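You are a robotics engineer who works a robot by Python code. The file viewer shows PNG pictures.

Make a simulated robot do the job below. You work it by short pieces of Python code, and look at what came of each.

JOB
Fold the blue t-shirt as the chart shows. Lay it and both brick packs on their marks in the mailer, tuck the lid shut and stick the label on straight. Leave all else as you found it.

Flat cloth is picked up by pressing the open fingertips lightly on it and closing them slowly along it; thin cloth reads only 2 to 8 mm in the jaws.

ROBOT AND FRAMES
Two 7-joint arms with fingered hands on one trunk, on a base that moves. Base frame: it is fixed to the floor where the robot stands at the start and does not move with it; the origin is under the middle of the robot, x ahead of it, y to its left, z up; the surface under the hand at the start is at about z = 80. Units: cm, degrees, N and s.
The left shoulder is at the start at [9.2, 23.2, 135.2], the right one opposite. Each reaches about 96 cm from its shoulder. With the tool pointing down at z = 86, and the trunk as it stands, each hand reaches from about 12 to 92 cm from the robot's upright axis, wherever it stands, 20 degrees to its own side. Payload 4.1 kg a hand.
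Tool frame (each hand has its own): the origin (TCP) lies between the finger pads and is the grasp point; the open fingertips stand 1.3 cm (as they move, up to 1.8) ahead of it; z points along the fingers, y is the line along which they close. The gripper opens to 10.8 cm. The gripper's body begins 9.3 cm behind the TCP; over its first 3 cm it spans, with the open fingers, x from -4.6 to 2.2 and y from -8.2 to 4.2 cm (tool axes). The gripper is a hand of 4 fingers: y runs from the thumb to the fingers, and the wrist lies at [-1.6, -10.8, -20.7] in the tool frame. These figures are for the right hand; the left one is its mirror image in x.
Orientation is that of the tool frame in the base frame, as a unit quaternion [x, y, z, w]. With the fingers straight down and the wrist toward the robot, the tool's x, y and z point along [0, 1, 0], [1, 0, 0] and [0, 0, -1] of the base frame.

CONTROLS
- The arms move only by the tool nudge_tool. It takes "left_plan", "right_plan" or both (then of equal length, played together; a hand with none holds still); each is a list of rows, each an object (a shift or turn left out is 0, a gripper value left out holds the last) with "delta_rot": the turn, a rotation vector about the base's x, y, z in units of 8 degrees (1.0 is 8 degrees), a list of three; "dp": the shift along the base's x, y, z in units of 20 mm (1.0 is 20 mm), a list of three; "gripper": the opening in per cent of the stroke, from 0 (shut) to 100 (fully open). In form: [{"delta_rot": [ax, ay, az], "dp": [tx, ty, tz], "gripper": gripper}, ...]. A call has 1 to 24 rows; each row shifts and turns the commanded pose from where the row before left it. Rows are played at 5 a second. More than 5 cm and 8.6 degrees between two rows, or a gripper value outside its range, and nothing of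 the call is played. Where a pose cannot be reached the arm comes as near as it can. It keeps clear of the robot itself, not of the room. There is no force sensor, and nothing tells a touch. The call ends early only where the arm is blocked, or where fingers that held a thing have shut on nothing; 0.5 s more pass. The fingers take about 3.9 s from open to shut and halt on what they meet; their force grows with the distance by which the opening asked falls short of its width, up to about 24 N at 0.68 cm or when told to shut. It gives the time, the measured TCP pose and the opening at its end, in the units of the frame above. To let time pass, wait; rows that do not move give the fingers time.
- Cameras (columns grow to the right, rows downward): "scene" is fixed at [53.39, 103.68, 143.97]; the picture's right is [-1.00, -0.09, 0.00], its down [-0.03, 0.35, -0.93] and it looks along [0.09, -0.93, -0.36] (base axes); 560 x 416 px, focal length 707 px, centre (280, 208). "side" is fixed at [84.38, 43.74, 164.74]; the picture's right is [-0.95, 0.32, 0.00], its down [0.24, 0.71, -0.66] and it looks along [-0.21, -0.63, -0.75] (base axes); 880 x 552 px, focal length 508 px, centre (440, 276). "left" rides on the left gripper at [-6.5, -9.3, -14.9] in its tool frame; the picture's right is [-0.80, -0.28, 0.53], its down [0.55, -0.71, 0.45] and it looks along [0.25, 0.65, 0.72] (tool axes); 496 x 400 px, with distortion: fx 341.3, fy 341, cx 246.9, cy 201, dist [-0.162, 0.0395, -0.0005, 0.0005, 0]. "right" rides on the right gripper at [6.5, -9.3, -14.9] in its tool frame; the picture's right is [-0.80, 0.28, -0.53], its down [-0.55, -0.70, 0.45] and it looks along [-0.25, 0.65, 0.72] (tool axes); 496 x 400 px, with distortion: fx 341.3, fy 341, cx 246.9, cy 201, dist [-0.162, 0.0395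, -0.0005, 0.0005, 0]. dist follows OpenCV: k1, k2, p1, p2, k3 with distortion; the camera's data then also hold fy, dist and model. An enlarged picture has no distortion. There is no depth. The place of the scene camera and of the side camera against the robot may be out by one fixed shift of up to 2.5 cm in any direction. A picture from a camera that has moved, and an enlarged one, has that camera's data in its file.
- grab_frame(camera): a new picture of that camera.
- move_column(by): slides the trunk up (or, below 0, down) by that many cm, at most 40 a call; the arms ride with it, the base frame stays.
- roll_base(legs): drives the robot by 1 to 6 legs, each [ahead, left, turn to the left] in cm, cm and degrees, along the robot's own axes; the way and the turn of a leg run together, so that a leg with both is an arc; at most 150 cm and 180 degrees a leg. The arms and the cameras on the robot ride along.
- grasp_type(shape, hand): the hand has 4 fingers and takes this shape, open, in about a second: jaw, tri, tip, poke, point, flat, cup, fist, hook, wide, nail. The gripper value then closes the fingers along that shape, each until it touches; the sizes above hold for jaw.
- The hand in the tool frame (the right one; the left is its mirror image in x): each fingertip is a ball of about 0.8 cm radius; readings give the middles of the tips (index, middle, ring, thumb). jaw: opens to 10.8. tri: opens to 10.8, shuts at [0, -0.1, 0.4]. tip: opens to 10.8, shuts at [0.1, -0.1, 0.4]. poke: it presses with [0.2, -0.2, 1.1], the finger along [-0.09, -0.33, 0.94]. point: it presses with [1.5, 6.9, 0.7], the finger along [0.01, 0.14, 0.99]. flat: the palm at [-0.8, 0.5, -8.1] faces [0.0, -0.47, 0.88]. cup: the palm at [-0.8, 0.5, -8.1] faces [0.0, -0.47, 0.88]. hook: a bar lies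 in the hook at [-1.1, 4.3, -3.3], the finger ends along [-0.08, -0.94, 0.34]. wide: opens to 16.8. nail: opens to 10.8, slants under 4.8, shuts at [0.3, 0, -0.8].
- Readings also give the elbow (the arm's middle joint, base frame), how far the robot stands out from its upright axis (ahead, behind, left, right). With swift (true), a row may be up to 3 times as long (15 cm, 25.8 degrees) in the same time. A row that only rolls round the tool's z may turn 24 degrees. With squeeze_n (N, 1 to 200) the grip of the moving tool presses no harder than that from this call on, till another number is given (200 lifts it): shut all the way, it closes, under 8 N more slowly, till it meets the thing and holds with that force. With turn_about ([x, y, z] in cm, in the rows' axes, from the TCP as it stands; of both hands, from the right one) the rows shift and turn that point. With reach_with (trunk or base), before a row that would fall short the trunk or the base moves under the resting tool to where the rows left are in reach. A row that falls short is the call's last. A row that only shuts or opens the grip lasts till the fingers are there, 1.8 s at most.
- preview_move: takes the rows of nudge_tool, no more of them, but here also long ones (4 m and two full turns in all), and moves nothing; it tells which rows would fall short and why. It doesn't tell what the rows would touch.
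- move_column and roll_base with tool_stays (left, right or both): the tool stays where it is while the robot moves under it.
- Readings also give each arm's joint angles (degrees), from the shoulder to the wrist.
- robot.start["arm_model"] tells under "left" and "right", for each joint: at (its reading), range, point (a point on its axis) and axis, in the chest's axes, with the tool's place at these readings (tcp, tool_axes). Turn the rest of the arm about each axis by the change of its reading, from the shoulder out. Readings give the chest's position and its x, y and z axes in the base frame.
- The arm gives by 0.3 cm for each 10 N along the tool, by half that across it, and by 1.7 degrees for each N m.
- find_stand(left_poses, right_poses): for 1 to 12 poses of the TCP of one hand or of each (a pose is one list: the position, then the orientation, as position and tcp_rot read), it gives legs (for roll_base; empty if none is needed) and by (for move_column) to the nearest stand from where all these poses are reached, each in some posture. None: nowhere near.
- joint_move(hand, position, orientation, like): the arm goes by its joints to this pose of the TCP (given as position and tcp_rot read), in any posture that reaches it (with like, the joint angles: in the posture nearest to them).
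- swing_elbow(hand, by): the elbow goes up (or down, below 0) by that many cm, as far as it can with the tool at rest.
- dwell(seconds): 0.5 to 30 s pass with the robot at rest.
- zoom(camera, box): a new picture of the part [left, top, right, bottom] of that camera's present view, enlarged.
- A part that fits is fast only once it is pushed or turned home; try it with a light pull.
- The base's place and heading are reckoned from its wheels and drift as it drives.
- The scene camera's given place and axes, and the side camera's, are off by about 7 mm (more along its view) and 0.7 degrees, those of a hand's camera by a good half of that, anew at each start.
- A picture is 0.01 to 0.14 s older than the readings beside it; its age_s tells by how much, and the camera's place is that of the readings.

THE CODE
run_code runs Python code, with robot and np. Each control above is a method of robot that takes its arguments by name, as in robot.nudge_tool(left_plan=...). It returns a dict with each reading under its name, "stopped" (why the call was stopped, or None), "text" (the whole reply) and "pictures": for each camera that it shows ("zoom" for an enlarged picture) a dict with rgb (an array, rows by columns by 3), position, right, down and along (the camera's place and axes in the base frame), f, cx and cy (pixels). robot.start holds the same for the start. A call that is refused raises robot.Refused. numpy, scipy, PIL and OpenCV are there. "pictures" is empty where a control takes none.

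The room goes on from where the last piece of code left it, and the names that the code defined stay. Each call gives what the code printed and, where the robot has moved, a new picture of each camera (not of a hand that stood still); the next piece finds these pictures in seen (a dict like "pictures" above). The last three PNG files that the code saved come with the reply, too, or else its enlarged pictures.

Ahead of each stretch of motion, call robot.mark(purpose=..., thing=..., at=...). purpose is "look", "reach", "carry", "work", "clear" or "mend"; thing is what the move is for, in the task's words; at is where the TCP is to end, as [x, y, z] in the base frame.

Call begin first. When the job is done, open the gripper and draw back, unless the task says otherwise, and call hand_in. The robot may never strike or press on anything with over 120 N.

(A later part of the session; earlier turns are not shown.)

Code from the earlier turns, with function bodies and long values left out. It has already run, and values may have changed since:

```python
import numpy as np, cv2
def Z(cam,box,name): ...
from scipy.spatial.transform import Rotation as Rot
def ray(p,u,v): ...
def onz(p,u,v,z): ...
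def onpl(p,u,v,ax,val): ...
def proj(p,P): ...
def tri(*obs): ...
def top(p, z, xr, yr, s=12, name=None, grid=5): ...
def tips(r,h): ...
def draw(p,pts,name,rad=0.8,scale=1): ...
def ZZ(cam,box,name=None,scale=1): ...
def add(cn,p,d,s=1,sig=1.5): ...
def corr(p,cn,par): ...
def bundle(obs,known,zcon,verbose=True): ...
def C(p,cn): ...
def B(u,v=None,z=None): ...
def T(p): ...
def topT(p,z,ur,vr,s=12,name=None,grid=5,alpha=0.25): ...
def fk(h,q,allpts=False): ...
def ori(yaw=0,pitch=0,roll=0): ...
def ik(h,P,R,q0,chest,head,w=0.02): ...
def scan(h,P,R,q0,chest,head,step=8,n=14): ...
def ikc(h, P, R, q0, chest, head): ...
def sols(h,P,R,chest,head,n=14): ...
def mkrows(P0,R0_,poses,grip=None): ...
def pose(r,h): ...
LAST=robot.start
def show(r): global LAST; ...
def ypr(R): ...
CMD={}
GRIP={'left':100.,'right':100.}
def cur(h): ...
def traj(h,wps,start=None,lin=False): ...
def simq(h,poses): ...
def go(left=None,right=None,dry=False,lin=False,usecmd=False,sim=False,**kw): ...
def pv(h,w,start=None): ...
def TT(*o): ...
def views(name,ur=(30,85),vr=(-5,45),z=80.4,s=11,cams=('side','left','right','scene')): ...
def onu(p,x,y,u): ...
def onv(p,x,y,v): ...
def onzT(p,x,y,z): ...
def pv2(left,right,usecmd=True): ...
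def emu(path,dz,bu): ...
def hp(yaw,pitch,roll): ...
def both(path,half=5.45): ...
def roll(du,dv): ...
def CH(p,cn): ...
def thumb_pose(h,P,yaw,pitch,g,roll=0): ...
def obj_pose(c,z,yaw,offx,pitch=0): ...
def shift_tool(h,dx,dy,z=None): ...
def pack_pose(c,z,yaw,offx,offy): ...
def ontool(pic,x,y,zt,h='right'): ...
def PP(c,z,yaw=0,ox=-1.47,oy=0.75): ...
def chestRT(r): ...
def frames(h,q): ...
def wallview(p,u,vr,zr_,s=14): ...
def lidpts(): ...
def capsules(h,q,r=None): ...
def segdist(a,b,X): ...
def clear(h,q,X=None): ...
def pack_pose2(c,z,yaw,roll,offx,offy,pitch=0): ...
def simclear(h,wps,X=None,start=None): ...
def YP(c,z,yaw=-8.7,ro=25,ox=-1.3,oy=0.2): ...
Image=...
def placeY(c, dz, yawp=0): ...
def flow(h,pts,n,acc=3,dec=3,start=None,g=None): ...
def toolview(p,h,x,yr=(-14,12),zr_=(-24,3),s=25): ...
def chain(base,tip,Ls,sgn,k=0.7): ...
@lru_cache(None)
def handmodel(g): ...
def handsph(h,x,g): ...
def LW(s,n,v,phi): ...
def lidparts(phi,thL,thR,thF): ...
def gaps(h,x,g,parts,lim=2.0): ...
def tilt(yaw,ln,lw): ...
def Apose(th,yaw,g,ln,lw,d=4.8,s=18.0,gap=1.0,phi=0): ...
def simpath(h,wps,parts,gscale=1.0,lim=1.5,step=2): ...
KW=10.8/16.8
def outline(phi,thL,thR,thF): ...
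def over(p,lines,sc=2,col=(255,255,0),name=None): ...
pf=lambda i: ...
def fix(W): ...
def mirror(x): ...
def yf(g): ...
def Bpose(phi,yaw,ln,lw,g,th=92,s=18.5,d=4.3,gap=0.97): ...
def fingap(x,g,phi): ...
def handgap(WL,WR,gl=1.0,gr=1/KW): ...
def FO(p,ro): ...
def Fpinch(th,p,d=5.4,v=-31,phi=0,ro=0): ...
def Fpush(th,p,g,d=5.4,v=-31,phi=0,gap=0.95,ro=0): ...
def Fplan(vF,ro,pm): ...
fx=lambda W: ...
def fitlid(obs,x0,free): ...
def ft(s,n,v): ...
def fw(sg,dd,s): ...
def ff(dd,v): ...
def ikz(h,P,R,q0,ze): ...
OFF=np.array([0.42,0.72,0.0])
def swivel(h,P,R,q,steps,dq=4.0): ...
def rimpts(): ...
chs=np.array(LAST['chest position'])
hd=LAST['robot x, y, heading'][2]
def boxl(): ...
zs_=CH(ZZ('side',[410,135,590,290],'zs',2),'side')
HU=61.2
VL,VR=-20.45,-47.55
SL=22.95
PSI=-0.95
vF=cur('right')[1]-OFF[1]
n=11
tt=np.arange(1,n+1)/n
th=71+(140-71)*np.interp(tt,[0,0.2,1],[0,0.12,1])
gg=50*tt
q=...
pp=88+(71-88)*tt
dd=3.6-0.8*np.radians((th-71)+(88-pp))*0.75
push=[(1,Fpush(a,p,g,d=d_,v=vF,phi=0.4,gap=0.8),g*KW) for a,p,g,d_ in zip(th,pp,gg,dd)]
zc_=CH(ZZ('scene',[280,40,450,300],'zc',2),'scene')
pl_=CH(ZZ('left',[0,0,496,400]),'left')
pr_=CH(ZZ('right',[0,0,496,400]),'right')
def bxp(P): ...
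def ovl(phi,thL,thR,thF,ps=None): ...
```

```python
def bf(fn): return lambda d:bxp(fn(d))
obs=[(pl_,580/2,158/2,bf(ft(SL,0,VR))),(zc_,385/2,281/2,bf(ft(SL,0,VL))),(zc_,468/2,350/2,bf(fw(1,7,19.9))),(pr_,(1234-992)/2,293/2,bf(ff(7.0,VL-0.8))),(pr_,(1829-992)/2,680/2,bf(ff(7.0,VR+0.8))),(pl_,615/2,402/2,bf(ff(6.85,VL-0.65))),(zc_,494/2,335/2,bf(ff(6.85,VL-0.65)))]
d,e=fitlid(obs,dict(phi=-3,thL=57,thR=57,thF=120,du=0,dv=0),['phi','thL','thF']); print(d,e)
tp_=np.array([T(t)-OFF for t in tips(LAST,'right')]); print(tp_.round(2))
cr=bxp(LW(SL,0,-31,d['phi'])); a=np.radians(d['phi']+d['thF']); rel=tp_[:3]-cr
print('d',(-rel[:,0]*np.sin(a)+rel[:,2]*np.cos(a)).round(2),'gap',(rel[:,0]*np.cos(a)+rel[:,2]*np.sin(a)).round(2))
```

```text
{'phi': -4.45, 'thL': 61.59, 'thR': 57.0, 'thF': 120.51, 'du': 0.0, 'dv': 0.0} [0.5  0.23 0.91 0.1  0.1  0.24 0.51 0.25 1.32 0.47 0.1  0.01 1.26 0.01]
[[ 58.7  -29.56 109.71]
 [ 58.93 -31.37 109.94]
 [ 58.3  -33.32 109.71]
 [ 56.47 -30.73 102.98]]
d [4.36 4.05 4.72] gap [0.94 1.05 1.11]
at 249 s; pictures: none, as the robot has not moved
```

```python
x_=Fpush(120,71,50,d=4.15,v=vF,phi=-3.4,gap=0.7); print(np.round(x_,2),np.round(CMD['right'],2))
seq=[(127,-2.6,4.05,0.65),(134,-1.8,3.95,0.65),(141,-1,3.85,0.65),(146,-0.5,3.8,0.65),(146,-0.5,3.8,0.65),(136,-0.3,3.9,0.7),(122,0,4.1,0.8),(107,0,4.3,0.9),(92,0,4.5,0.95),(77,0,4.7,1.0),(62,0,4.9,1.1),(50,0,5.2,1.3),(44,0,5.5,1.5)]
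W=[(1,Fpush(a,71,50,d=d_,v=vF,phi=f_,gap=g_),50*KW) for a,f_,d_,g_ in seq]
ths=[s_[0] for s_ in seq[:8]]+[90]*5
simpath('right',W,lambda i:lidparts(seq[i][1],57,57,ths[i]),1/KW,lim=1.5,step=1)
q=np.array(LAST['right_joint angles'],float)
for w in W[1:5]:
    x=w[1]; q,ep,er,pts=ik('right',B(x[:3]),ori(*x[3:]),q,chs,hd); print(clear('right',q,rimpts()),end=' ')
r=go(right=W,usecmd=True,lin=True)
zc_=CH(ZZ('scene',[280,40,450,300],'zc',2),'scene')
pl_=CH(ZZ('left',[0,0,496,400]),'left'); pr_=CH(ZZ('right',[0,0,496,400]),'right')
ovl(0,57,57,75)
```

```text
[ 57.43 -29.67 106.44  -0.    71.     0.  ] [ 57.6  -29.67 106.14  -0.    71.     0.  ]
   0 [57.4, -29.7, 105.9, -0.0, 71.0, 0.0] 32 [42, 17, -80, 71, -67, -79, 120] 0.0 {'middle-flap': -0.3, 'index-flap': -0.3, 'ring-flap': 0.0}
   1 [57.5, -29.7, 105.5, -0.0, 71.0, 0.0] 32 [42, 17, -80, 70, -67, -79, 120] 0.0 {'middle-flap': -0.3, 'index-flap': -0.3, 'ring-flap': 0.1}
   2 [57.5, -29.7, 105.2, -0.0, 71.0, 0.0] 32 [42, 17, -80, 69, -67, -79, 121] 0.0 {'middle-flap': -0.3, 'index-flap': -0.3, 'ring-flap': 0.1}
   3 [57.6, -29.7, 104.9, -0.0, 71.0, 0.0] 32 [42, 17, -80, 68, -67, -79, 121] 0.0 {'middle-flap': -0.3, 'index-flap': -0.3, 'ring-flap': 0.1}
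   4 [57.6, -29.7, 104.9, -0.0, 71.0, 0.0] 32 [42, 17, -80, 68, -67, -79, 121] 0.0 {'middle-flap': -0.3, 'index-flap': -0.3, 'ring-flap': 0.1}
   5 [57.0, -29.7, 105.4, -0.0, 71.0, 0.0] 32 [42, 17, -80, 70, -67, -79, 120] 0.0 {'middle-flap': -0.3, 'index-flap': -0.2, 'ring-flap': 0.1}
   6 [56.2, -29.7, 106.2, -0.0, 71.0, 0.0] 32 [42, 18, -80, 73, -67, -80, 118] 0.0 {'middle-flap': -0.1, 'index-flap': -0.1, 'ring-flap': 0.2}
   7 [55.7, -29.7, 107.3, -0.0, 71.0, 0.0] 32 [42, 19, -79, 76, -67, -80, 116] 0.0 {'middle-flap': -0.0, 'index-flap': -0.0, 'ring-flap': 0.2}
   8 [55.6, -29.7, 108.5, -0.0, 71.0, 0.0] 32 [42, 19, -79, 78, -66, -81, 114] 0.0 {'middle-flap': -0.2, 'index-flap': -0.1, 'ring-flap': -0.0}
   9 [55.7, -29.7, 109.7, -0.0, 71.0, 0.0] 32 [42, 20, -78, 80, -65, -80, 113] 0.0 {'middle-flap': 1.1, 'index-flap': 1.1, 'ring-flap': 1.2}
   10 [56.3, -29.7, 111.0, -0.0, 71.0, 0.0] 32 [43, 20, -77, 81, -64, -80, 111] 0.0 {}
   11 [56.9, -29.7, 112.0, -0.0, 71.0, 0.0] 32 [44, 20, -77, 81, -63, -79, 111] 0.0 {'thumb-flap': 1.2}
   12 [57.4, -29.7, 112.7, -0.0, 71.0, 0.0] 32 [45, 21, -76, 82, -63, -79, 110] 0.0 {'thumb-flap': 0.5}
('fore', 4.3) ('fore', 4.0) ('fore', 3.7) ('fore', 3.7) t=252.1 stopped=None
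left: T[56.58, -9.15, 115.04] yaw -60.9 z[0.072, -0.274, -0.959] gap 8.13 q[86, 67, -114, 86, 4, 31, 83] elbow[22.0, 18.0, 146.0]
      tips [[-0.97, 4.84, 0.39], [1.09, 4.89, 0.35], [2.82, 5.04, 0.01], [0.59, -4.9, 0.27]]
right: T[57.45, -29.7, 112.65] yaw -0.6 z[0.948, 0.002, -0.319] gap 5.4 q[45, 20, -76, 82, -64, -79, 110] elbow[24.0, -63.0, 114.0]
      tips [[0.86, 3.43, 0.37], [-0.92, 3.52, 0.42], [-2.86, 3.52, -0.02], [-0.28, -3.45, 0.31]]
base [-16.81, -31.54, -5.9] chest [-15.78, -31.28, 139.02] out [76.0, 29.0, 59.0, 37.0]
at 252 s; pictures: scene, right, side, zc.png, o.png
```

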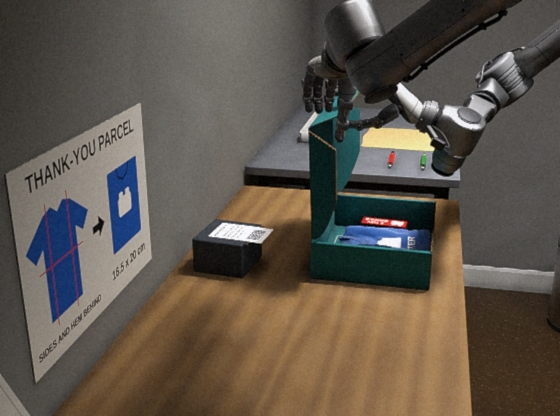

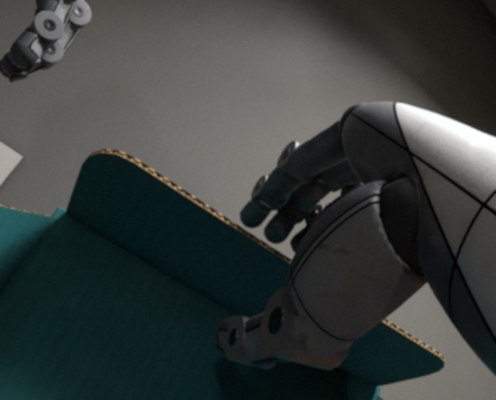

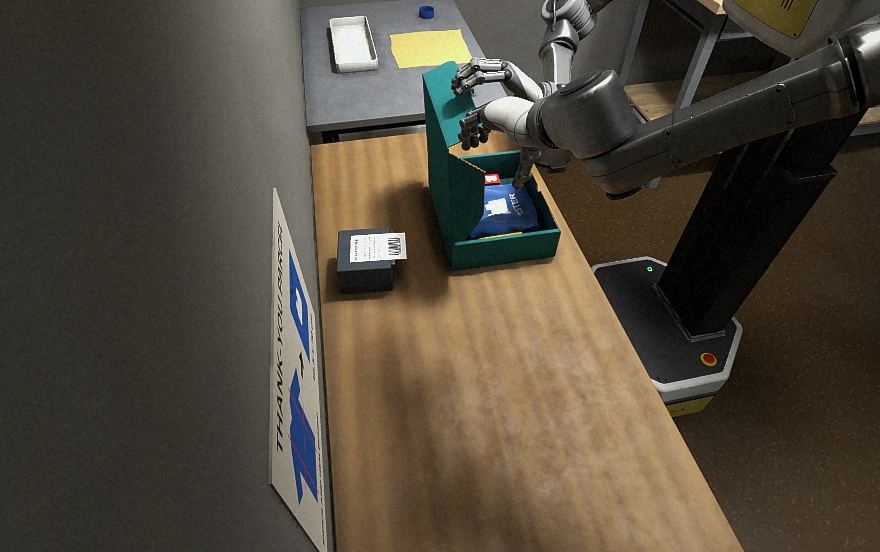

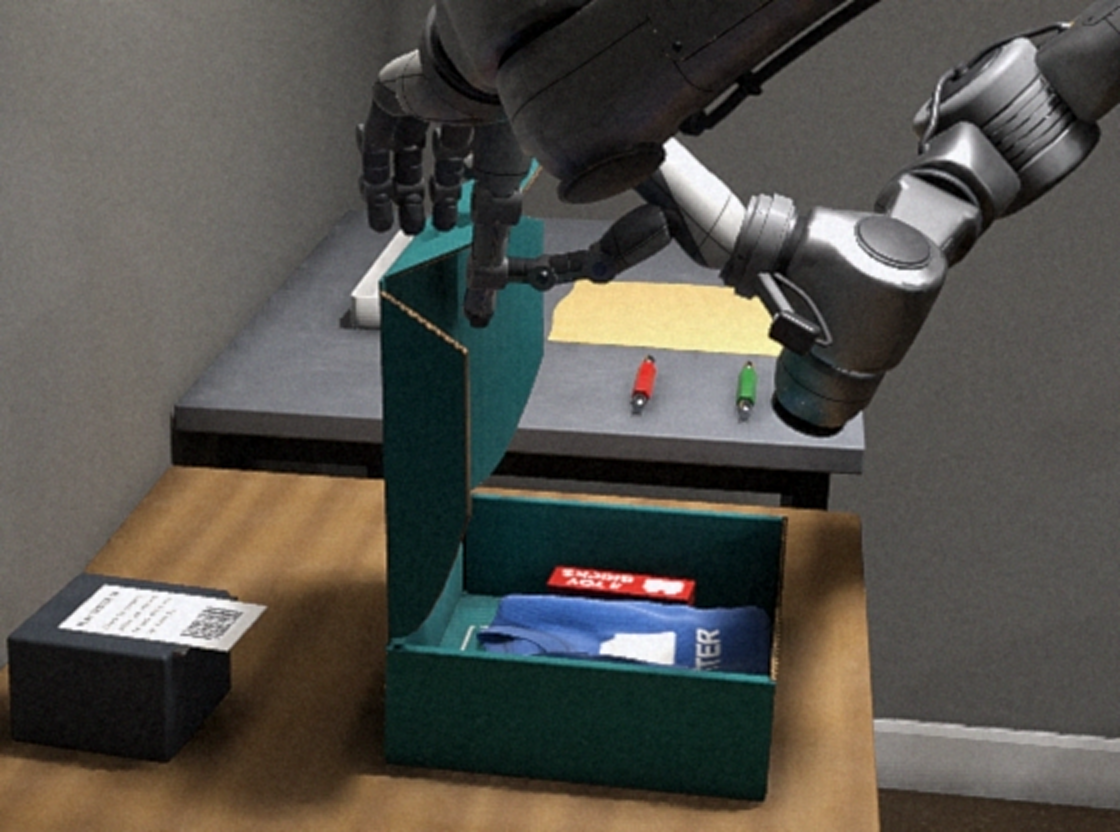

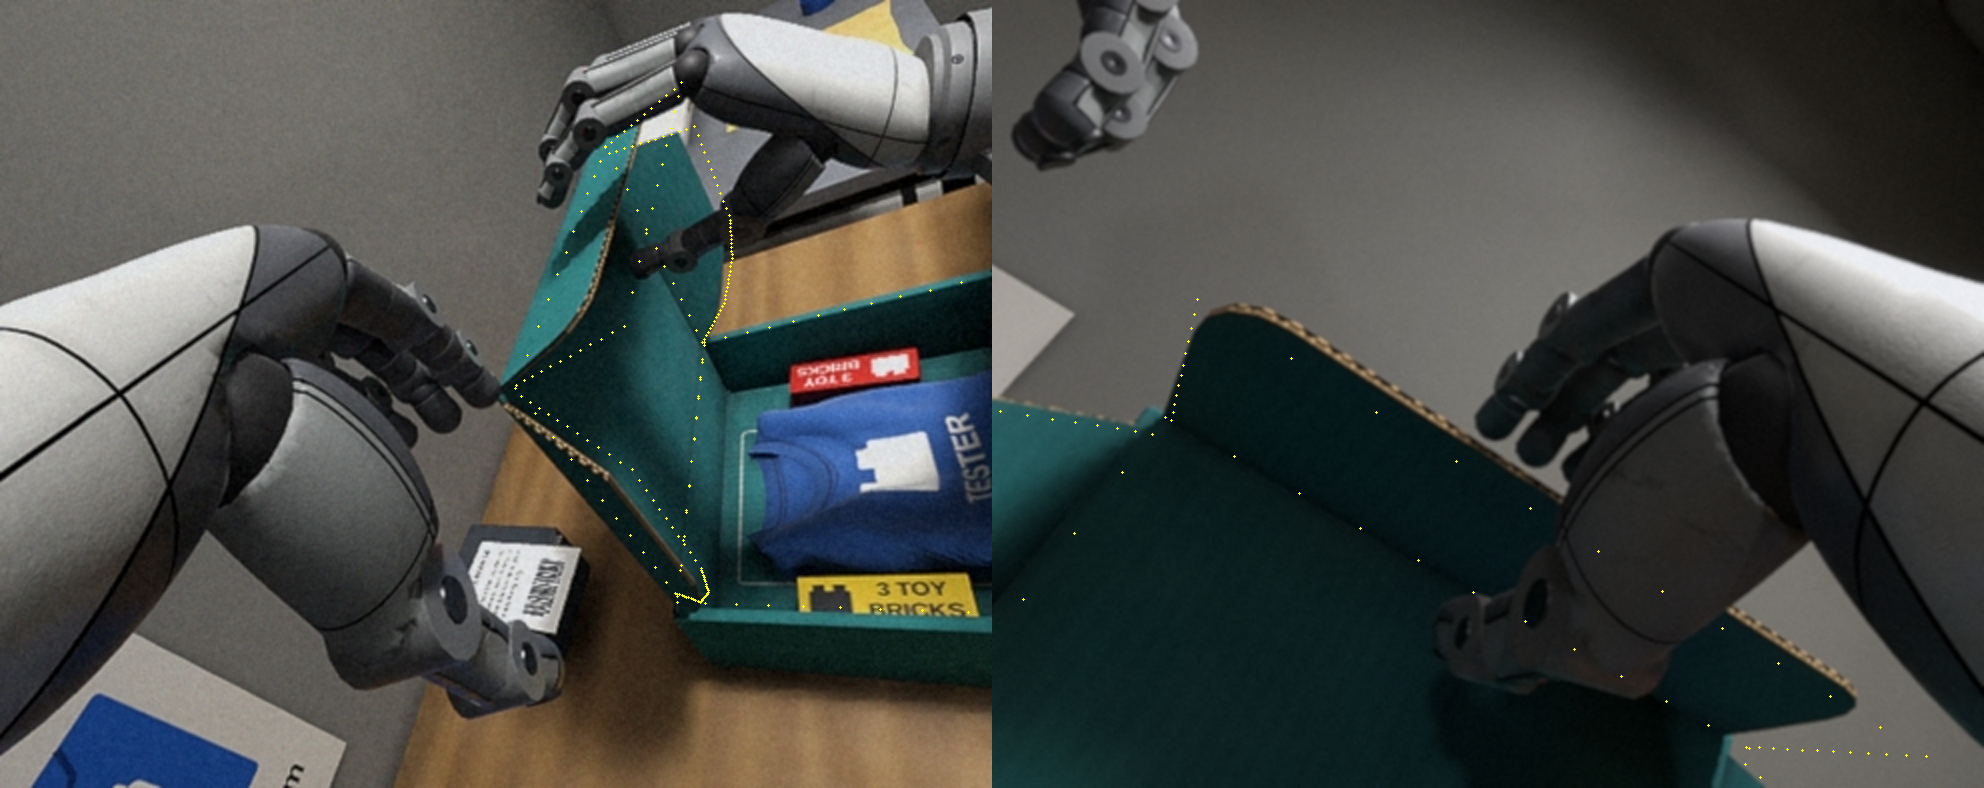

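```python
def bxw(x):
    x=np.array(x,float); x[:3]=bxp(x[:3]-OFF)+OFF; x[3]+=PSI; return list(x)
def partsB(phi,thL,thR,thF): return {k:bxp(v) for k,v in lidparts(phi,thL,thR,thF).items()}
def boxpts():
    o=[]; zs=np.arange(80,87.91,0.35)
    for u,v in [(HU-23.3,v) for v in np.arange(VR-1.3,VL+1.3,0.35)]+[(HU,v) for v in np.arange(VR-1.3,VL+1.3,0.35)]+[(u,v) for u in np.arange(HU-23.3,HU,0.35) for v in(VL+0.75,VL+1.25,VR-0.75,VR-1.25)]:
        o.append(np.c_[np.full(len(zs),u),np.full(len(zs),v),zs+0.05])
    return bxp(np.vstack(o))
BP=boxpts()
def allp(phi,thL,thR,thF): d=partsB(phi,thL,thR,thF); d['box']=BP; return d
gB=72
for yw,ln,lw in((-42,20,25),(-48,25,25),(-38,15,25)):
    print(yw,ln,lw,np.round(tilt(yw,ln,lw)))
    qL=np.array(LAST['left_joint angles'],float); qR=np.array(LAST['right_joint angles'],float)
    for phi,th,gp in((-2.5,57,2.0),(-2.5,57,1.0),(5,95,1.0),(30,95,1.0),(50,95,1.0),(66,95,1.0)):
        x=Apose(th,yw,gB,ln,lw,d=4.7,s=18.3,gap=gp,phi=phi); xL=bxw(x); xR=bxw(mirror(x))
        qL,e1,_,_=ik('left',B(xL[:3]),ori(*xL[3:]),qL,chs,hd); qR,e2,_,_=ik('right',B(xR[:3]),ori(*xR[3:]),qR,chs,hd)
        print('  ',phi,th,np.round(xL[:3],1),qL.round(0).astype(int).tolist(),qR.round(0).astype(int).tolist(),round(e1+e2,1),round(fingap(x,gB,phi)[0],1),gaps('left',xL,gB,allp(phi,th,th,65),1.5))
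```

```text
-42 20 25 [-39.  31.  -6.]
   -2.5 57 [ 62.6 -18.1 109. ] [54, 53, -75, 85, -2, -1, 83] [49, 57, -68, 83, -38, 3, 118] 0.0 1.6 {'thumb-wingL': 1.0}
   -2.5 57 [ 62.1 -18.9 109. ] [54, 53, -75, 87, -3, -3, 84] [50, 57, -70, 85, -38, 1, 119] 0.0 1.0 {'thumb-wingL': 0.0, 'index-panel': 1.1, 'index-flap': 1.1}
   5 95 [ 58.3 -21.7 108.4] [51, 53, -74, 95, -6, -10, 84] [52, 59, -77, 93, -37, -8, 120] 0.0 0.3 {'thumb-wingL': 0.0, 'index-panel': 0.3, 'index-flap': 0.3, 'middle-panel': 1.4}
   30 95 [ 51.3 -21.6 104. ] [39, 53, -69, 103, -14, -14, 84] [43, 60, -77, 101, -43, -15, 120] 0.0 1.5 {'thumb-wingL': 0.0}
   50 95 [ 47.5 -21.5  98.7] [28, 50, -64, 102, -21, -12, 81] [33, 57, -71, 100, -52, -14, 120] 0.0 1.6 {'thumb-wingL': 0.0}
   66 95 [ 46.  -21.5  93.7] [21, 45, -59, 96, -26, -8, 78] [22, 50, -60, 94, -61, -8, 119] 0.0 1.0 {'thumb-wingL': 0.0, 'index-panel': 1.0, 'middle-panel': 1.2}
-48 25 25 [-42.  35.   0.]
   -2.5 57 [ 62.2 -18.3 109.2] [49, 51, -69, 86, -7, 0, 76] [43, 55, -60, 84, -42, 4, 110] 0.0 0.7 {'index-flap': 0.8, 'index-panel': 0.9, 'thumb-wingL': 1.0}
   -2.5 57 [ 61.6 -19.2 109.2] [49, 51, -69, 88, -7, -2, 77] [44, 55, -62, 85, -42, 2, 111] 0.0 0.1 {'thumb-wingL': 0.0, 'index-flap': 0.3, 'index-panel': 0.4}
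   5 95 [ 57.8 -21.9 108.6] [46, 51, -68, 95, -10, -9, 77] [46, 57, -70, 94, -41, -7, 112] 0.0 -0.6 {'index-flap': -0.6, 'index-panel': -0.5, 'thumb-wingL': 0.0, 'middle-panel': 0.7, 'middle-flap': 0.7}
   30 95 [ 50.9 -21.8 104.2] [34, 51, -63, 103, -18, -12, 75] [36, 58, -68, 101, -47, -13, 111] 0.0 0.9 {'thumb-wingL': 0.0, 'index-panel': 0.9}
   50 95 [ 47.1 -21.7  98.9] [23, 47, -58, 102, -24, -10, 72] [24, 54, -60, 100, -56, -10, 110] 0.0 1.3 {'thumb-wingL': 0.0, 'index-panel': 1.3}
   66 95 [ 45.5 -21.7  93.9] [16, 42, -54, 96, -28, -4, 68] [28, 54, -67, 93, -88, -13, 144] 0.0 0.9 {'thumb-wingL': 0.0, 'index-panel': 0.9, 'middle-panel': 1.4}
-38 15 25 [-37.  27. -11.]
   -2.5 57 [ 63.  -18.  108.7] [60, 54, -83, 84, 3, 0, 88] [54, 58, -75, 81, -34, 5, 124] 0.0 2.2 {'thumb-wingL': 1.0}
   -2.5 57 [ 62.4 -18.8 108.8] [60, 53, -83, 86, 3, -2, 88] [55, 58, -77, 83, -34, 3, 125] 0.0 1.7 {'thumb-wingL': 0.0}
   5 95 [ 58.6 -21.6 108.1] [57, 54, -81, 94, 0, -9, 89] [58, 60, -84, 92, -34, -6, 127] 0.0 0.9 {'thumb-wingL': 0.0, 'index-panel': 0.9, 'index-flap': 1.0}
   30 95 [ 51.7 -21.4 103.8] [44, 55, -75, 102, -9, -14, 89] [49, 62, -84, 100, -40, -14, 126] 0.0 1.8 {'thumb-wingL': 0.0}
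   50 95 [ 47.9 -21.4  98.4] [34, 52, -70, 102, -16, -14, 87] [39, 59, -79, 100, -48, -15, 126] 0.0 1.6 {'thumb-wingL': 0.0}
   66 95 [ 46.3 -21.3  93.4] [26, 47, -66, 96, -21, -10, 84] [29, 54, -70, 94, -56, -11, 126] 0.0 0.7 {'thumb-wingL': 0.0, 'index-panel': 0.7, 'middle-panel': 0.9, 'ring-panel': 1.3}
at 252 s; pictures: none, as the robot has not moved
```

```python
BO=(-40,18,25)
def BW(th,phi,gap=1.0,d=4.7,s=18.3,g=gB):
    x=Apose(th,BO[0],g,BO[1],BO[2],d=d,s=s,gap=gap,phi=phi); return bxw(x),bxw(mirror(x))
bL,bR=BW(57,-2.5,gap=1.9); print(np.round(bL,1),np.round(bR,1))
xr=list(CMD['right']); CMD['left']=np.array(cur('left')); GRIP['left']=76
nrow=18
WR=flow('right',[[53.6,-32,114.8,2,69,0],[53.0,-43,117,14,55,2],[57.5,-52.5,115.5,32,38,6],[bR[0]-0.2,bR[1]-1.2,111.5]+bR[3:],bR],nrow,acc=2,dec=3,g=([0,5,12,nrow],[50*KW,50*KW,gB*KW,gB*KW]))
WL=flow('left',[[60.8,-12.5,112.2,-45,25,-7],bL],10,acc=2,dec=3,g=([0,10],[76,76])); WL=[(1,list(CMD['left']),76)]*(nrow-10)+WL
WL=[(n,x,gB if i>=nrow-6 else 76) for i,(n,x,g) in enumerate(WL)]
pp_=allp(-2.7,57,57,65)
simpath('right',WR,pp_,1/KW,lim=2.0,step=1); simpath('left',WL[8:],pp_,lim=2.0,step=1); print(handgap(WL,WR))
go(left=WL,right=WR,usecmd=True,lin=True,dry=True)
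```

```text
[ 62.7 -18.1 108.9 -39.1  29.4  -8.3] [ 62.2 -48.5 108.9  37.2  29.4   8.3]
   0 [56.6, -29.9, 113.1, 0.2, 70.8, 0.0] 32 [44, 21, -76, 84, -63, -79, 109] 0.0 {'ring-flap': 1.6, 'middle-flap': 1.7, 'index-flap': 1.7}
   1 [55.1, -30.6, 113.8, 0.7, 70.4, 0.0] 32 [43, 23, -76, 89, -63, -80, 106] 0.0 {'middle-flap': 1.8, 'index-flap': 1.8, 'ring-flap': 1.9}
   2 [53.6, -32.2, 114.9, 2.2, 68.8, 0.0] 32 [42, 27, -76, 96, -61, -80, 104] 0.0 {}
   3 [53.3, -34.6, 115.7, 4.5, 66.1, 0.3] 32 [42, 32, -75, 102, -58, -77, 103] 0.0 {}
   4 [53.1, -37.2, 116.3, 7.1, 63.0, 0.7] 32 [41, 38, -74, 107, -54, -73, 103] 0.0 {}
   5 [53.0, -39.8, 116.7, 9.9, 59.6, 1.2] 34 [41, 44, -73, 112, -49, -69, 105] 0.0 {}
   6 [53.0, -42.3, 117.0, 13.0, 56.1, 1.8] 36 [41, 51, -72, 115, -45, -63, 106] 0.0 {}
   7 [53.1, -44.6, 117.0, 16.3, 52.7, 2.4] 38 [41, 56, -72, 116, -42, -55, 109] 0.0 {}
   8 [53.6, -47.0, 116.8, 19.8, 49.6, 3.1] 40 [41, 62, -70, 116, -41, -46, 113] 0.0 {}
   9 [54.5, -49.2, 116.6, 23.4, 46.5, 3.8] 42 [41, 66, -68, 113, -40, -36, 117] 0.0 {}
   10 [55.5, -51.0, 116.3, 26.9, 43.4, 4.6] 44 [41, 68, -65, 109, -41, -25, 120] 0.0 {}
   11 [56.7, -52.3, 115.8, 30.2, 40.1, 5.5] 46 [41, 69, -63, 104, -40, -15, 121] 0.0 {}
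   12 [58.1, -52.4, 115.2, 33.1, 36.5, 6.4] 46 [45, 68, -65, 99, -37, -7, 121] 0.0 {}
   13 [60.1, -51.4, 113.9, 35.4, 32.6, 7.4] 46 [50, 66, -70, 93, -35, -2, 121] 0.0 {}
   14 [61.7, -50.2, 112.3, 37.0, 29.9, 8.1] 46 [54, 62, -74, 87, -34, 2, 121] 0.0 {}
   15 [62.1, -49.3, 110.7, 37.2, 29.4, 8.3] 46 [53, 60, -73, 85, -34, 3, 120] 0.0 {'thumb-wingR': 1.5}
   16 [62.2, -48.7, 109.5, 37.2, 29.4, 8.3] 46 [52, 58, -73, 84, -34, 2, 119] 0.0 {'thumb-wingR': 1.1, 'index-flap': 1.8, 'index-panel': 1.9}
   17 [62.2, -48.5, 108.9, 37.2, 29.4, 8.3] 46 [51, 58, -72, 83, -34, 2, 119] 0.0 {'thumb-wingR': 0.9, 'index-panel': 1.8, 'index-flap': 1.8}
   0 [56.9, -9.2, 115.0, -60.8, 16.6, -4.1] 76 [85, 66, -114, 85, 5, 30, 83] 0.0 {}
   1 [57.5, -9.3, 114.7, -58.3, 17.8, -4.5] 76 [83, 66, -112, 85, 7, 28, 83] 0.0 {}
   2 [58.3, -9.8, 114.3, -54.5, 19.7, -5.2] 76 [80, 66, -108, 86, 9, 23, 82] 0.0 {}
   3 [59.2, -10.6, 113.6, -50.7, 21.6, -5.9] 76 [76, 66, -104, 88, 11, 18, 81] 0.0 {}
   4 [60.2, -11.7, 112.8, -47.1, 23.7, -6.6] 72 [72, 64, -97, 89, 12, 13, 80] 0.0 {}
   5 [61.2, -13.2, 111.7, -43.6, 25.9, -7.3] 72 [66, 62, -90, 89, 12, 7, 79] 0.0 {}
   6 [61.9, -15.1, 110.6, -41.3, 27.6, -7.8] 72 [61, 59, -84, 89, 11, 2, 78] 0.0 {'index-panel': 1.9, 'index-flap': 1.9}
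   7 [62.4, -16.6, 109.7, -40.1, 28.5, -8.0] 72 [58, 56, -80, 88, 10, -1, 77] 0.0 {'index-panel': 1.5, 'index-flap': 1.5, 'index-wingL': 1.8, 'thumb-wingL': 2.0}
   8 [62.6, -17.6, 109.2, -39.4, 29.1, -8.2] 72 [57, 54, -78, 88, 9, -2, 77] 0.0 {'thumb-wingL': 1.3, 'index-flap': 1.6, 'index-panel': 1.7}
   9 [62.7, -18.1, 108.9, -39.1, 29.4, -8.3] 72 [56, 53, -77, 87, 8, -3, 77] 0.0 {'thumb-wingL': 0.9, 'index-panel': 1.8, 'index-flap': 1.8}
[13.5, 14.2, 16.0, 18.4, 20.8, 23.3, 25.7, 27.8, 29.9, 31.9, 33.3, 33.7, 32.8, 30.4, 27.2, 24.8, 23.3, 22.6]
left 18 rows, max step 2.34 cm 4.4 deg
right 18 rows, max step 2.61 cm 5.0 deg
PREVIEW: every row is in reach
left fingertips at the last pose, as now bent (base frame): [[62.5, -29.5, 111.0], [63.9, -28.3, 110.8], [65.2, -26.9, 110.9], [57.2, -22.8, 106.2]]
right fingertips at the last pose, as now bent (base frame): [[58.2, -53.9, 110.3], [59.1, -55.4, 110.0], [59.8, -57.1, 110.2], [53.2, -57.4, 106.8]]
at 252 s; pictures: scene, side
```

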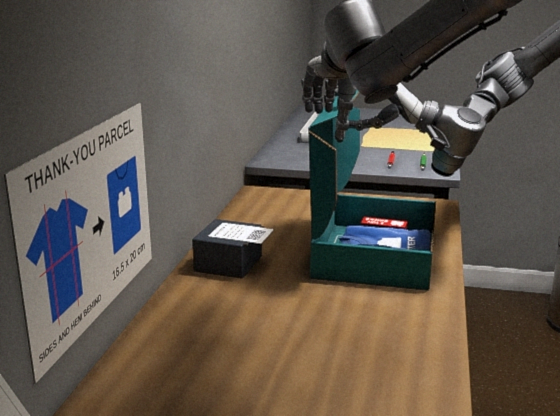

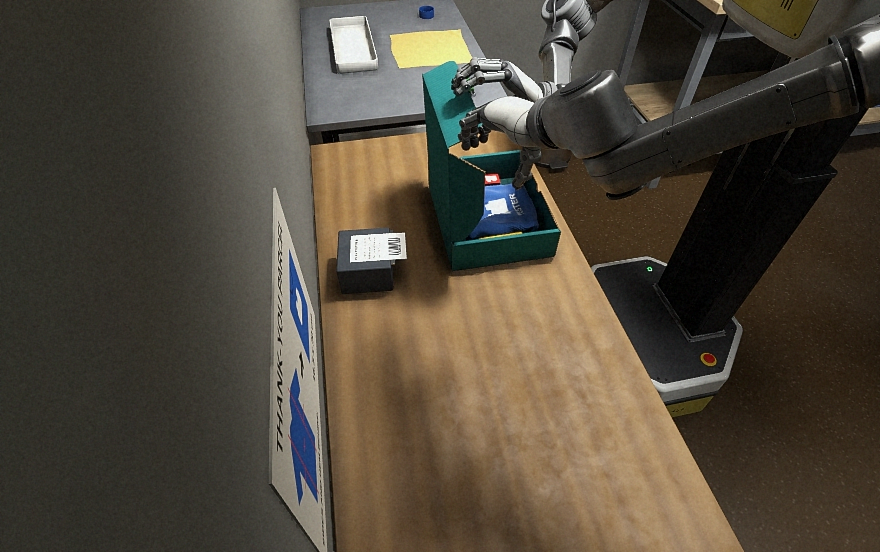

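```python
robot.mark(purpose='reach',thing='side wings of the mailer lid',at=B(bR[:3]).round(1).tolist())
r=go(left=WL,right=WR,usecmd=True,lin=True)
def shots(phi,thL,thR,thF,box=[280,60,450,300]):
    global zc_,pl_,pr_
    zc_=CH(ZZ('scene',box,'zc',2),'scene')
    pl_=CH(ZZ('left',[0,0,496,400]),'left'); pr_=CH(ZZ('right',[0,0,496,400]),'right')
    ovl(phi,thL,thR,thF)
    for h in('left','right'): print(h,'cmd-meas',(np.array(CMD[h])-cur(h)).round(2))
shots(-2.7,57,57,65)
```

```text
t=256.7 stopped=None
left: T[62.74, -18.22, 108.93] yaw -34.3 z[0.305, -0.403, -0.863] gap 7.86 q[55, 55, -76, 90, 11, -5, 74] elbow[22.0, 16.0, 129.0]
      tips [[-0.87, 4.64, 0.42], [1.0, 4.7, 0.38], [2.8, 4.82, -0.05], [0.51, -4.75, 0.33]]
right: T[62.35, -48.48, 108.88] yaw 32.3 z[0.321, 0.406, -0.856] gap 7.91 q[52, 58, -72, 84, -35, 1, 119] elbow[22.0, -83.0, 129.0]
      tips [[0.74, 4.58, 0.43], [-0.95, 4.57, 0.53], [-2.82, 4.73, -0.03], [-0.51, -4.56, 0.29]]
base [-16.81, -31.54, -5.9] chest [-15.77, -31.47, 139.01] out [82.0, 29.0, 56.0, 58.0]
left cmd-meas [-0.01  0.11 -0.04 -0.28  0.06 -0.15]
right cmd-meas [-0.12 -0.    0.01 -0.01 -0.63 -0.31]
at 257 s; pictures: scene, right, left, side, zc.png, o.png
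```

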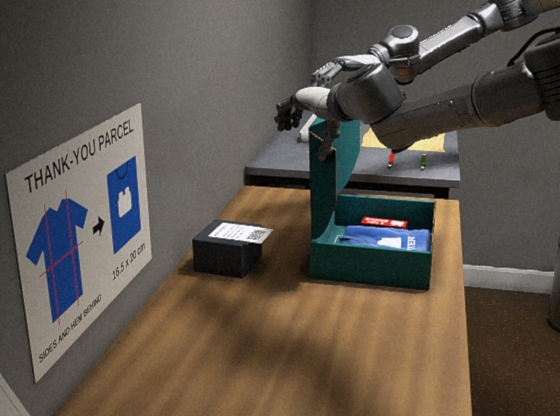

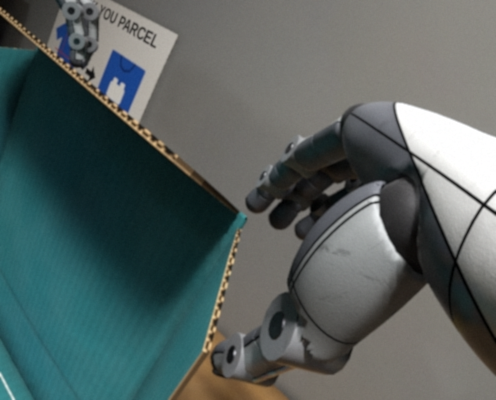

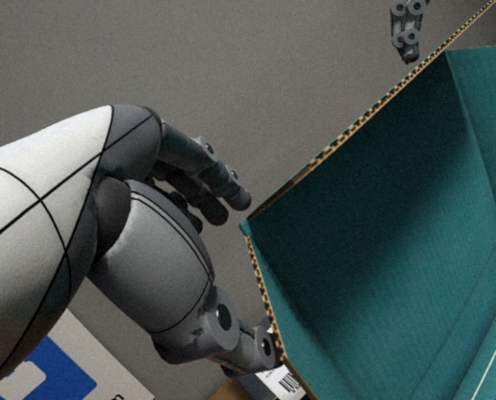

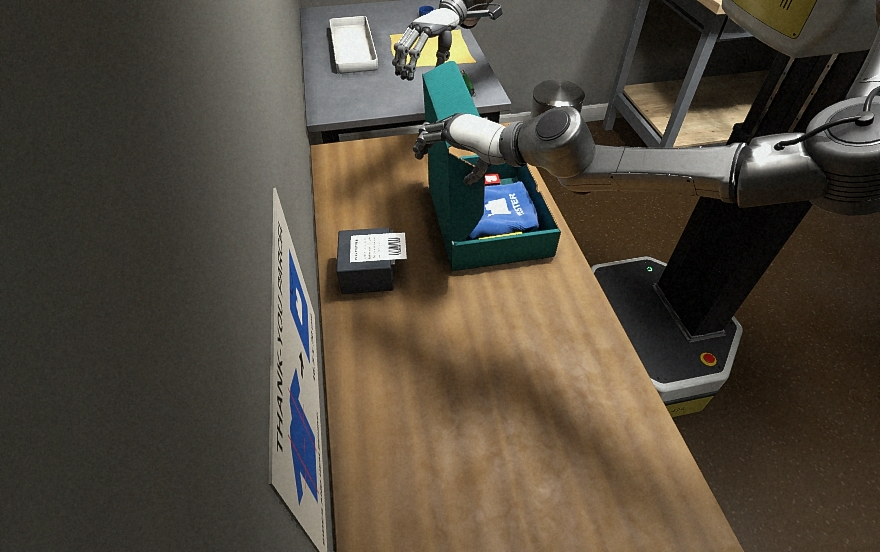

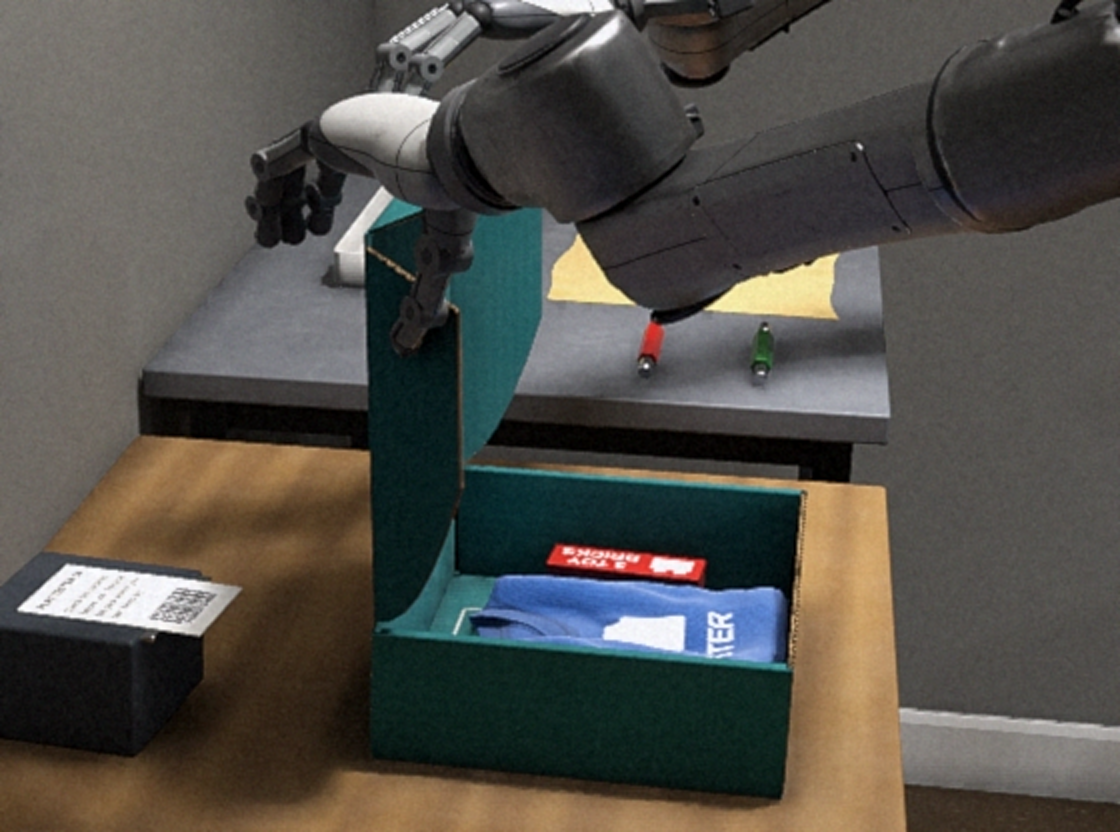

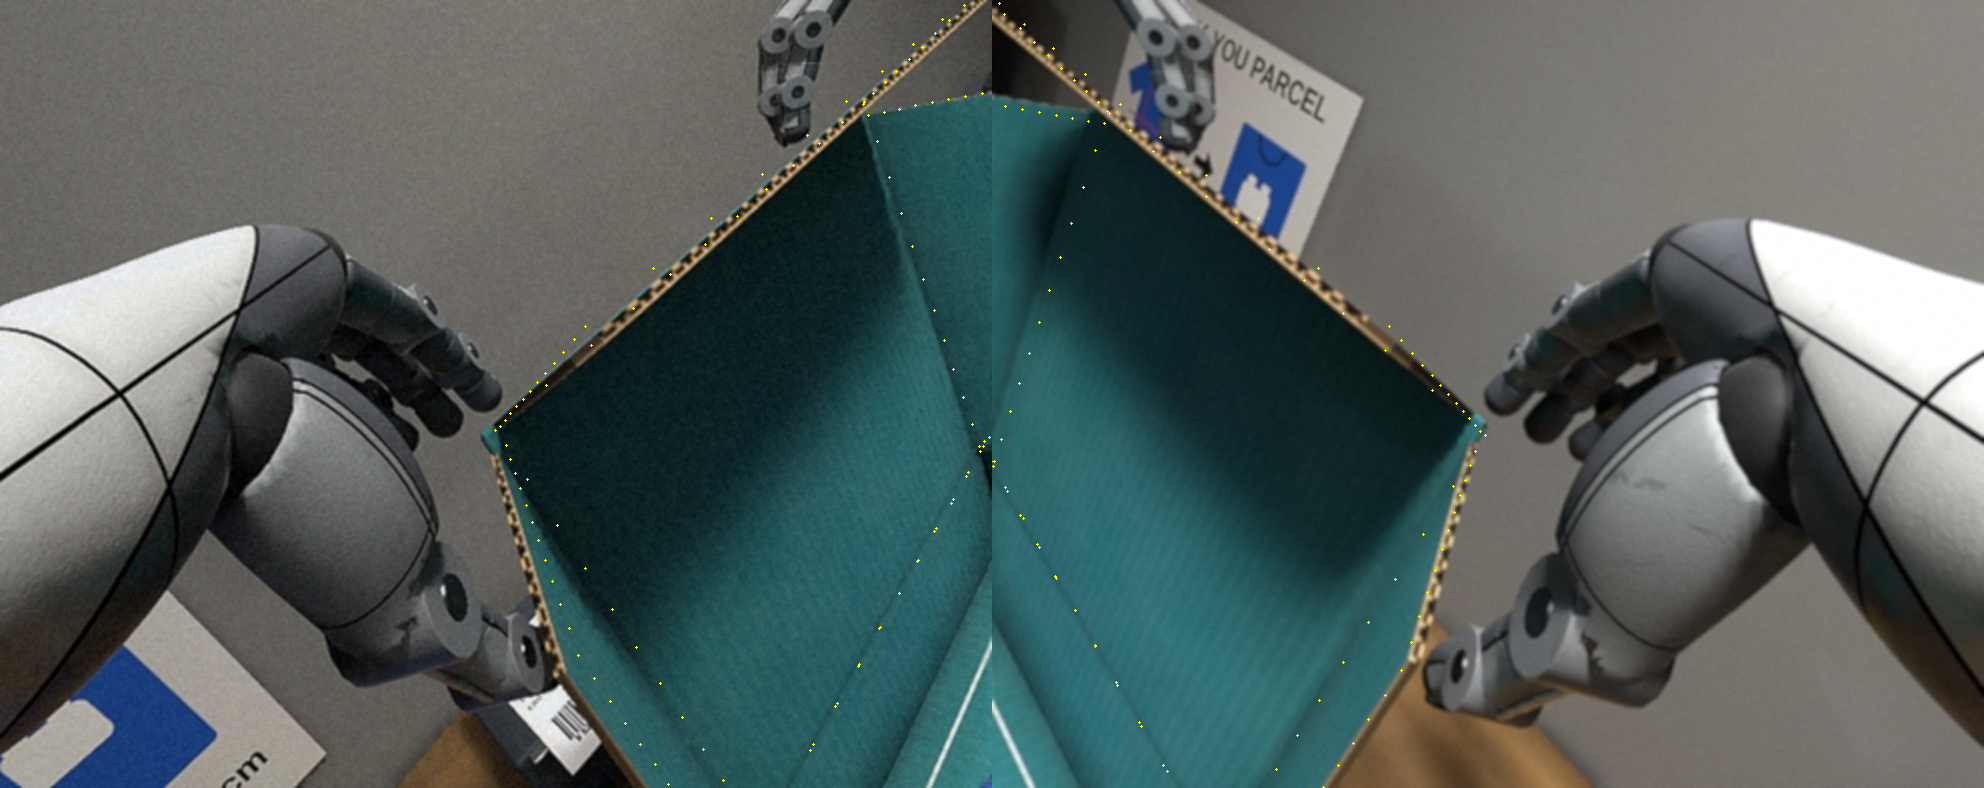

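```python
VL,VR=-20.25,-47.4; BP=boxpts()
seq=[(57,-2.7,1.15),(63,-2.5,1.0),(72,-2,1.0),(82,-1,1.0),(91,1,1.0),(97,4,1.0),(99,9,1.0),(99,15,1.0),(99,21,1.0),(99,26,1.0),(99,30,1.0),(99,32,1.0)]
EL=np.array([0,0.1,-0.04,0,0,0]); ER=np.array([-0.1,0,0,0,0,0])
def mkB(seq,d=4.7):
    WL=[];WR=[]
    for th,phi,gp in seq:
        a,b=BW(th,phi,gap=gp,d=d); WL.append((1,list(np.array(a)+EL),None)); WR.append((1,list(np.array(b)+ER),None))
    return WL,WR
WL,WR=mkB(seq)
simpath('left',WL,lambda i:allp(seq[i][1],seq[i][0],seq[i][0],65),lim=1.0,step=2)
robot.mark(purpose='work',thing='mailer lid',at=B(BW(99,66)[1][:3]).round(1).tolist())
r=go(left=WL,right=WR,usecmd=True,lin=True)
shots(32,95,95,65)
zs_=CH(ZZ('side',[410,100,600,290],'zs',1.5),'side')
```

```text
1 [61.9, -18.9, 108.9, -39.1, 29.4, -8.3] 72 [55, 54, -76, 90, 10, -5, 74] 0.0 {'thumb-wingL': 0.1}
   3 [60.6, -20.3, 108.8, -39.1, 29.4, -8.3] 72 [53, 53, -75, 93, 9, -8, 74] 0.0 {'thumb-wingL': 0.1, 'index-panel': 0.4, 'index-flap': 0.4}
   5 [58.7, -21.5, 108.4, -39.1, 29.4, -8.3] 72 [51, 53, -73, 97, 7, -12, 75] 0.0 {'thumb-wingL': 0.1, 'index-panel': 0.5, 'index-flap': 0.5}
   7 [55.4, -21.6, 106.9, -39.1, 29.4, -8.3] 72 [46, 54, -70, 101, 3, -15, 75] 0.0 {'thumb-wingL': 0.1}
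   9 [52.4, -21.5, 104.8, -39.1, 29.4, -8.3] 72 [40, 54, -68, 104, -2, -16, 74] 0.0 {'thumb-wingL': 0.1}
   11 [51.0, -21.5, 103.4, -39.1, 29.4, -8.3] 72 [37, 53, -67, 105, -4, -16, 74] 0.0 {'thumb-wingL': 0.1}
t=259.7 stopped=None
left: T[50.99, -21.61, 103.49] yaw -34.3 z[0.302, -0.403, -0.864] gap 7.1 q[36, 54, -66, 106, -4, -17, 74] elbow[15.0, 18.0, 121.0]
      tips [[-0.86, 4.39, 0.39], [0.96, 4.11, 0.36], [2.72, 3.83, -0.02], [0.53, -4.3, 0.36]]
right: T[50.62, -44.24, 103.45] yaw 32.3 z[0.321, 0.406, -0.856] gap 7.99 q[47, 60, -82, 102, -44, -18, 125] elbow[20.0, -85.0, 128.0]
      tips [[0.74, 4.58, 0.43], [-0.95, 4.57, 0.53], [-2.86, 4.55, 0.09], [-0.55, -4.76, 0.31]]
base [-16.81, -31.54, -5.9] chest [-15.89, -31.47, 138.98] out [70.0, 29.0, 58.0, 60.0]
left cmd-meas [ 0.02  0.09 -0.07 -0.23  0.23 -0.11]
right cmd-meas [-0.09 -0.    0.01 -0.01 -0.63 -0.31]
at 260 s; pictures: scene, right, left, side, zc.png, o.png, zs.png
```

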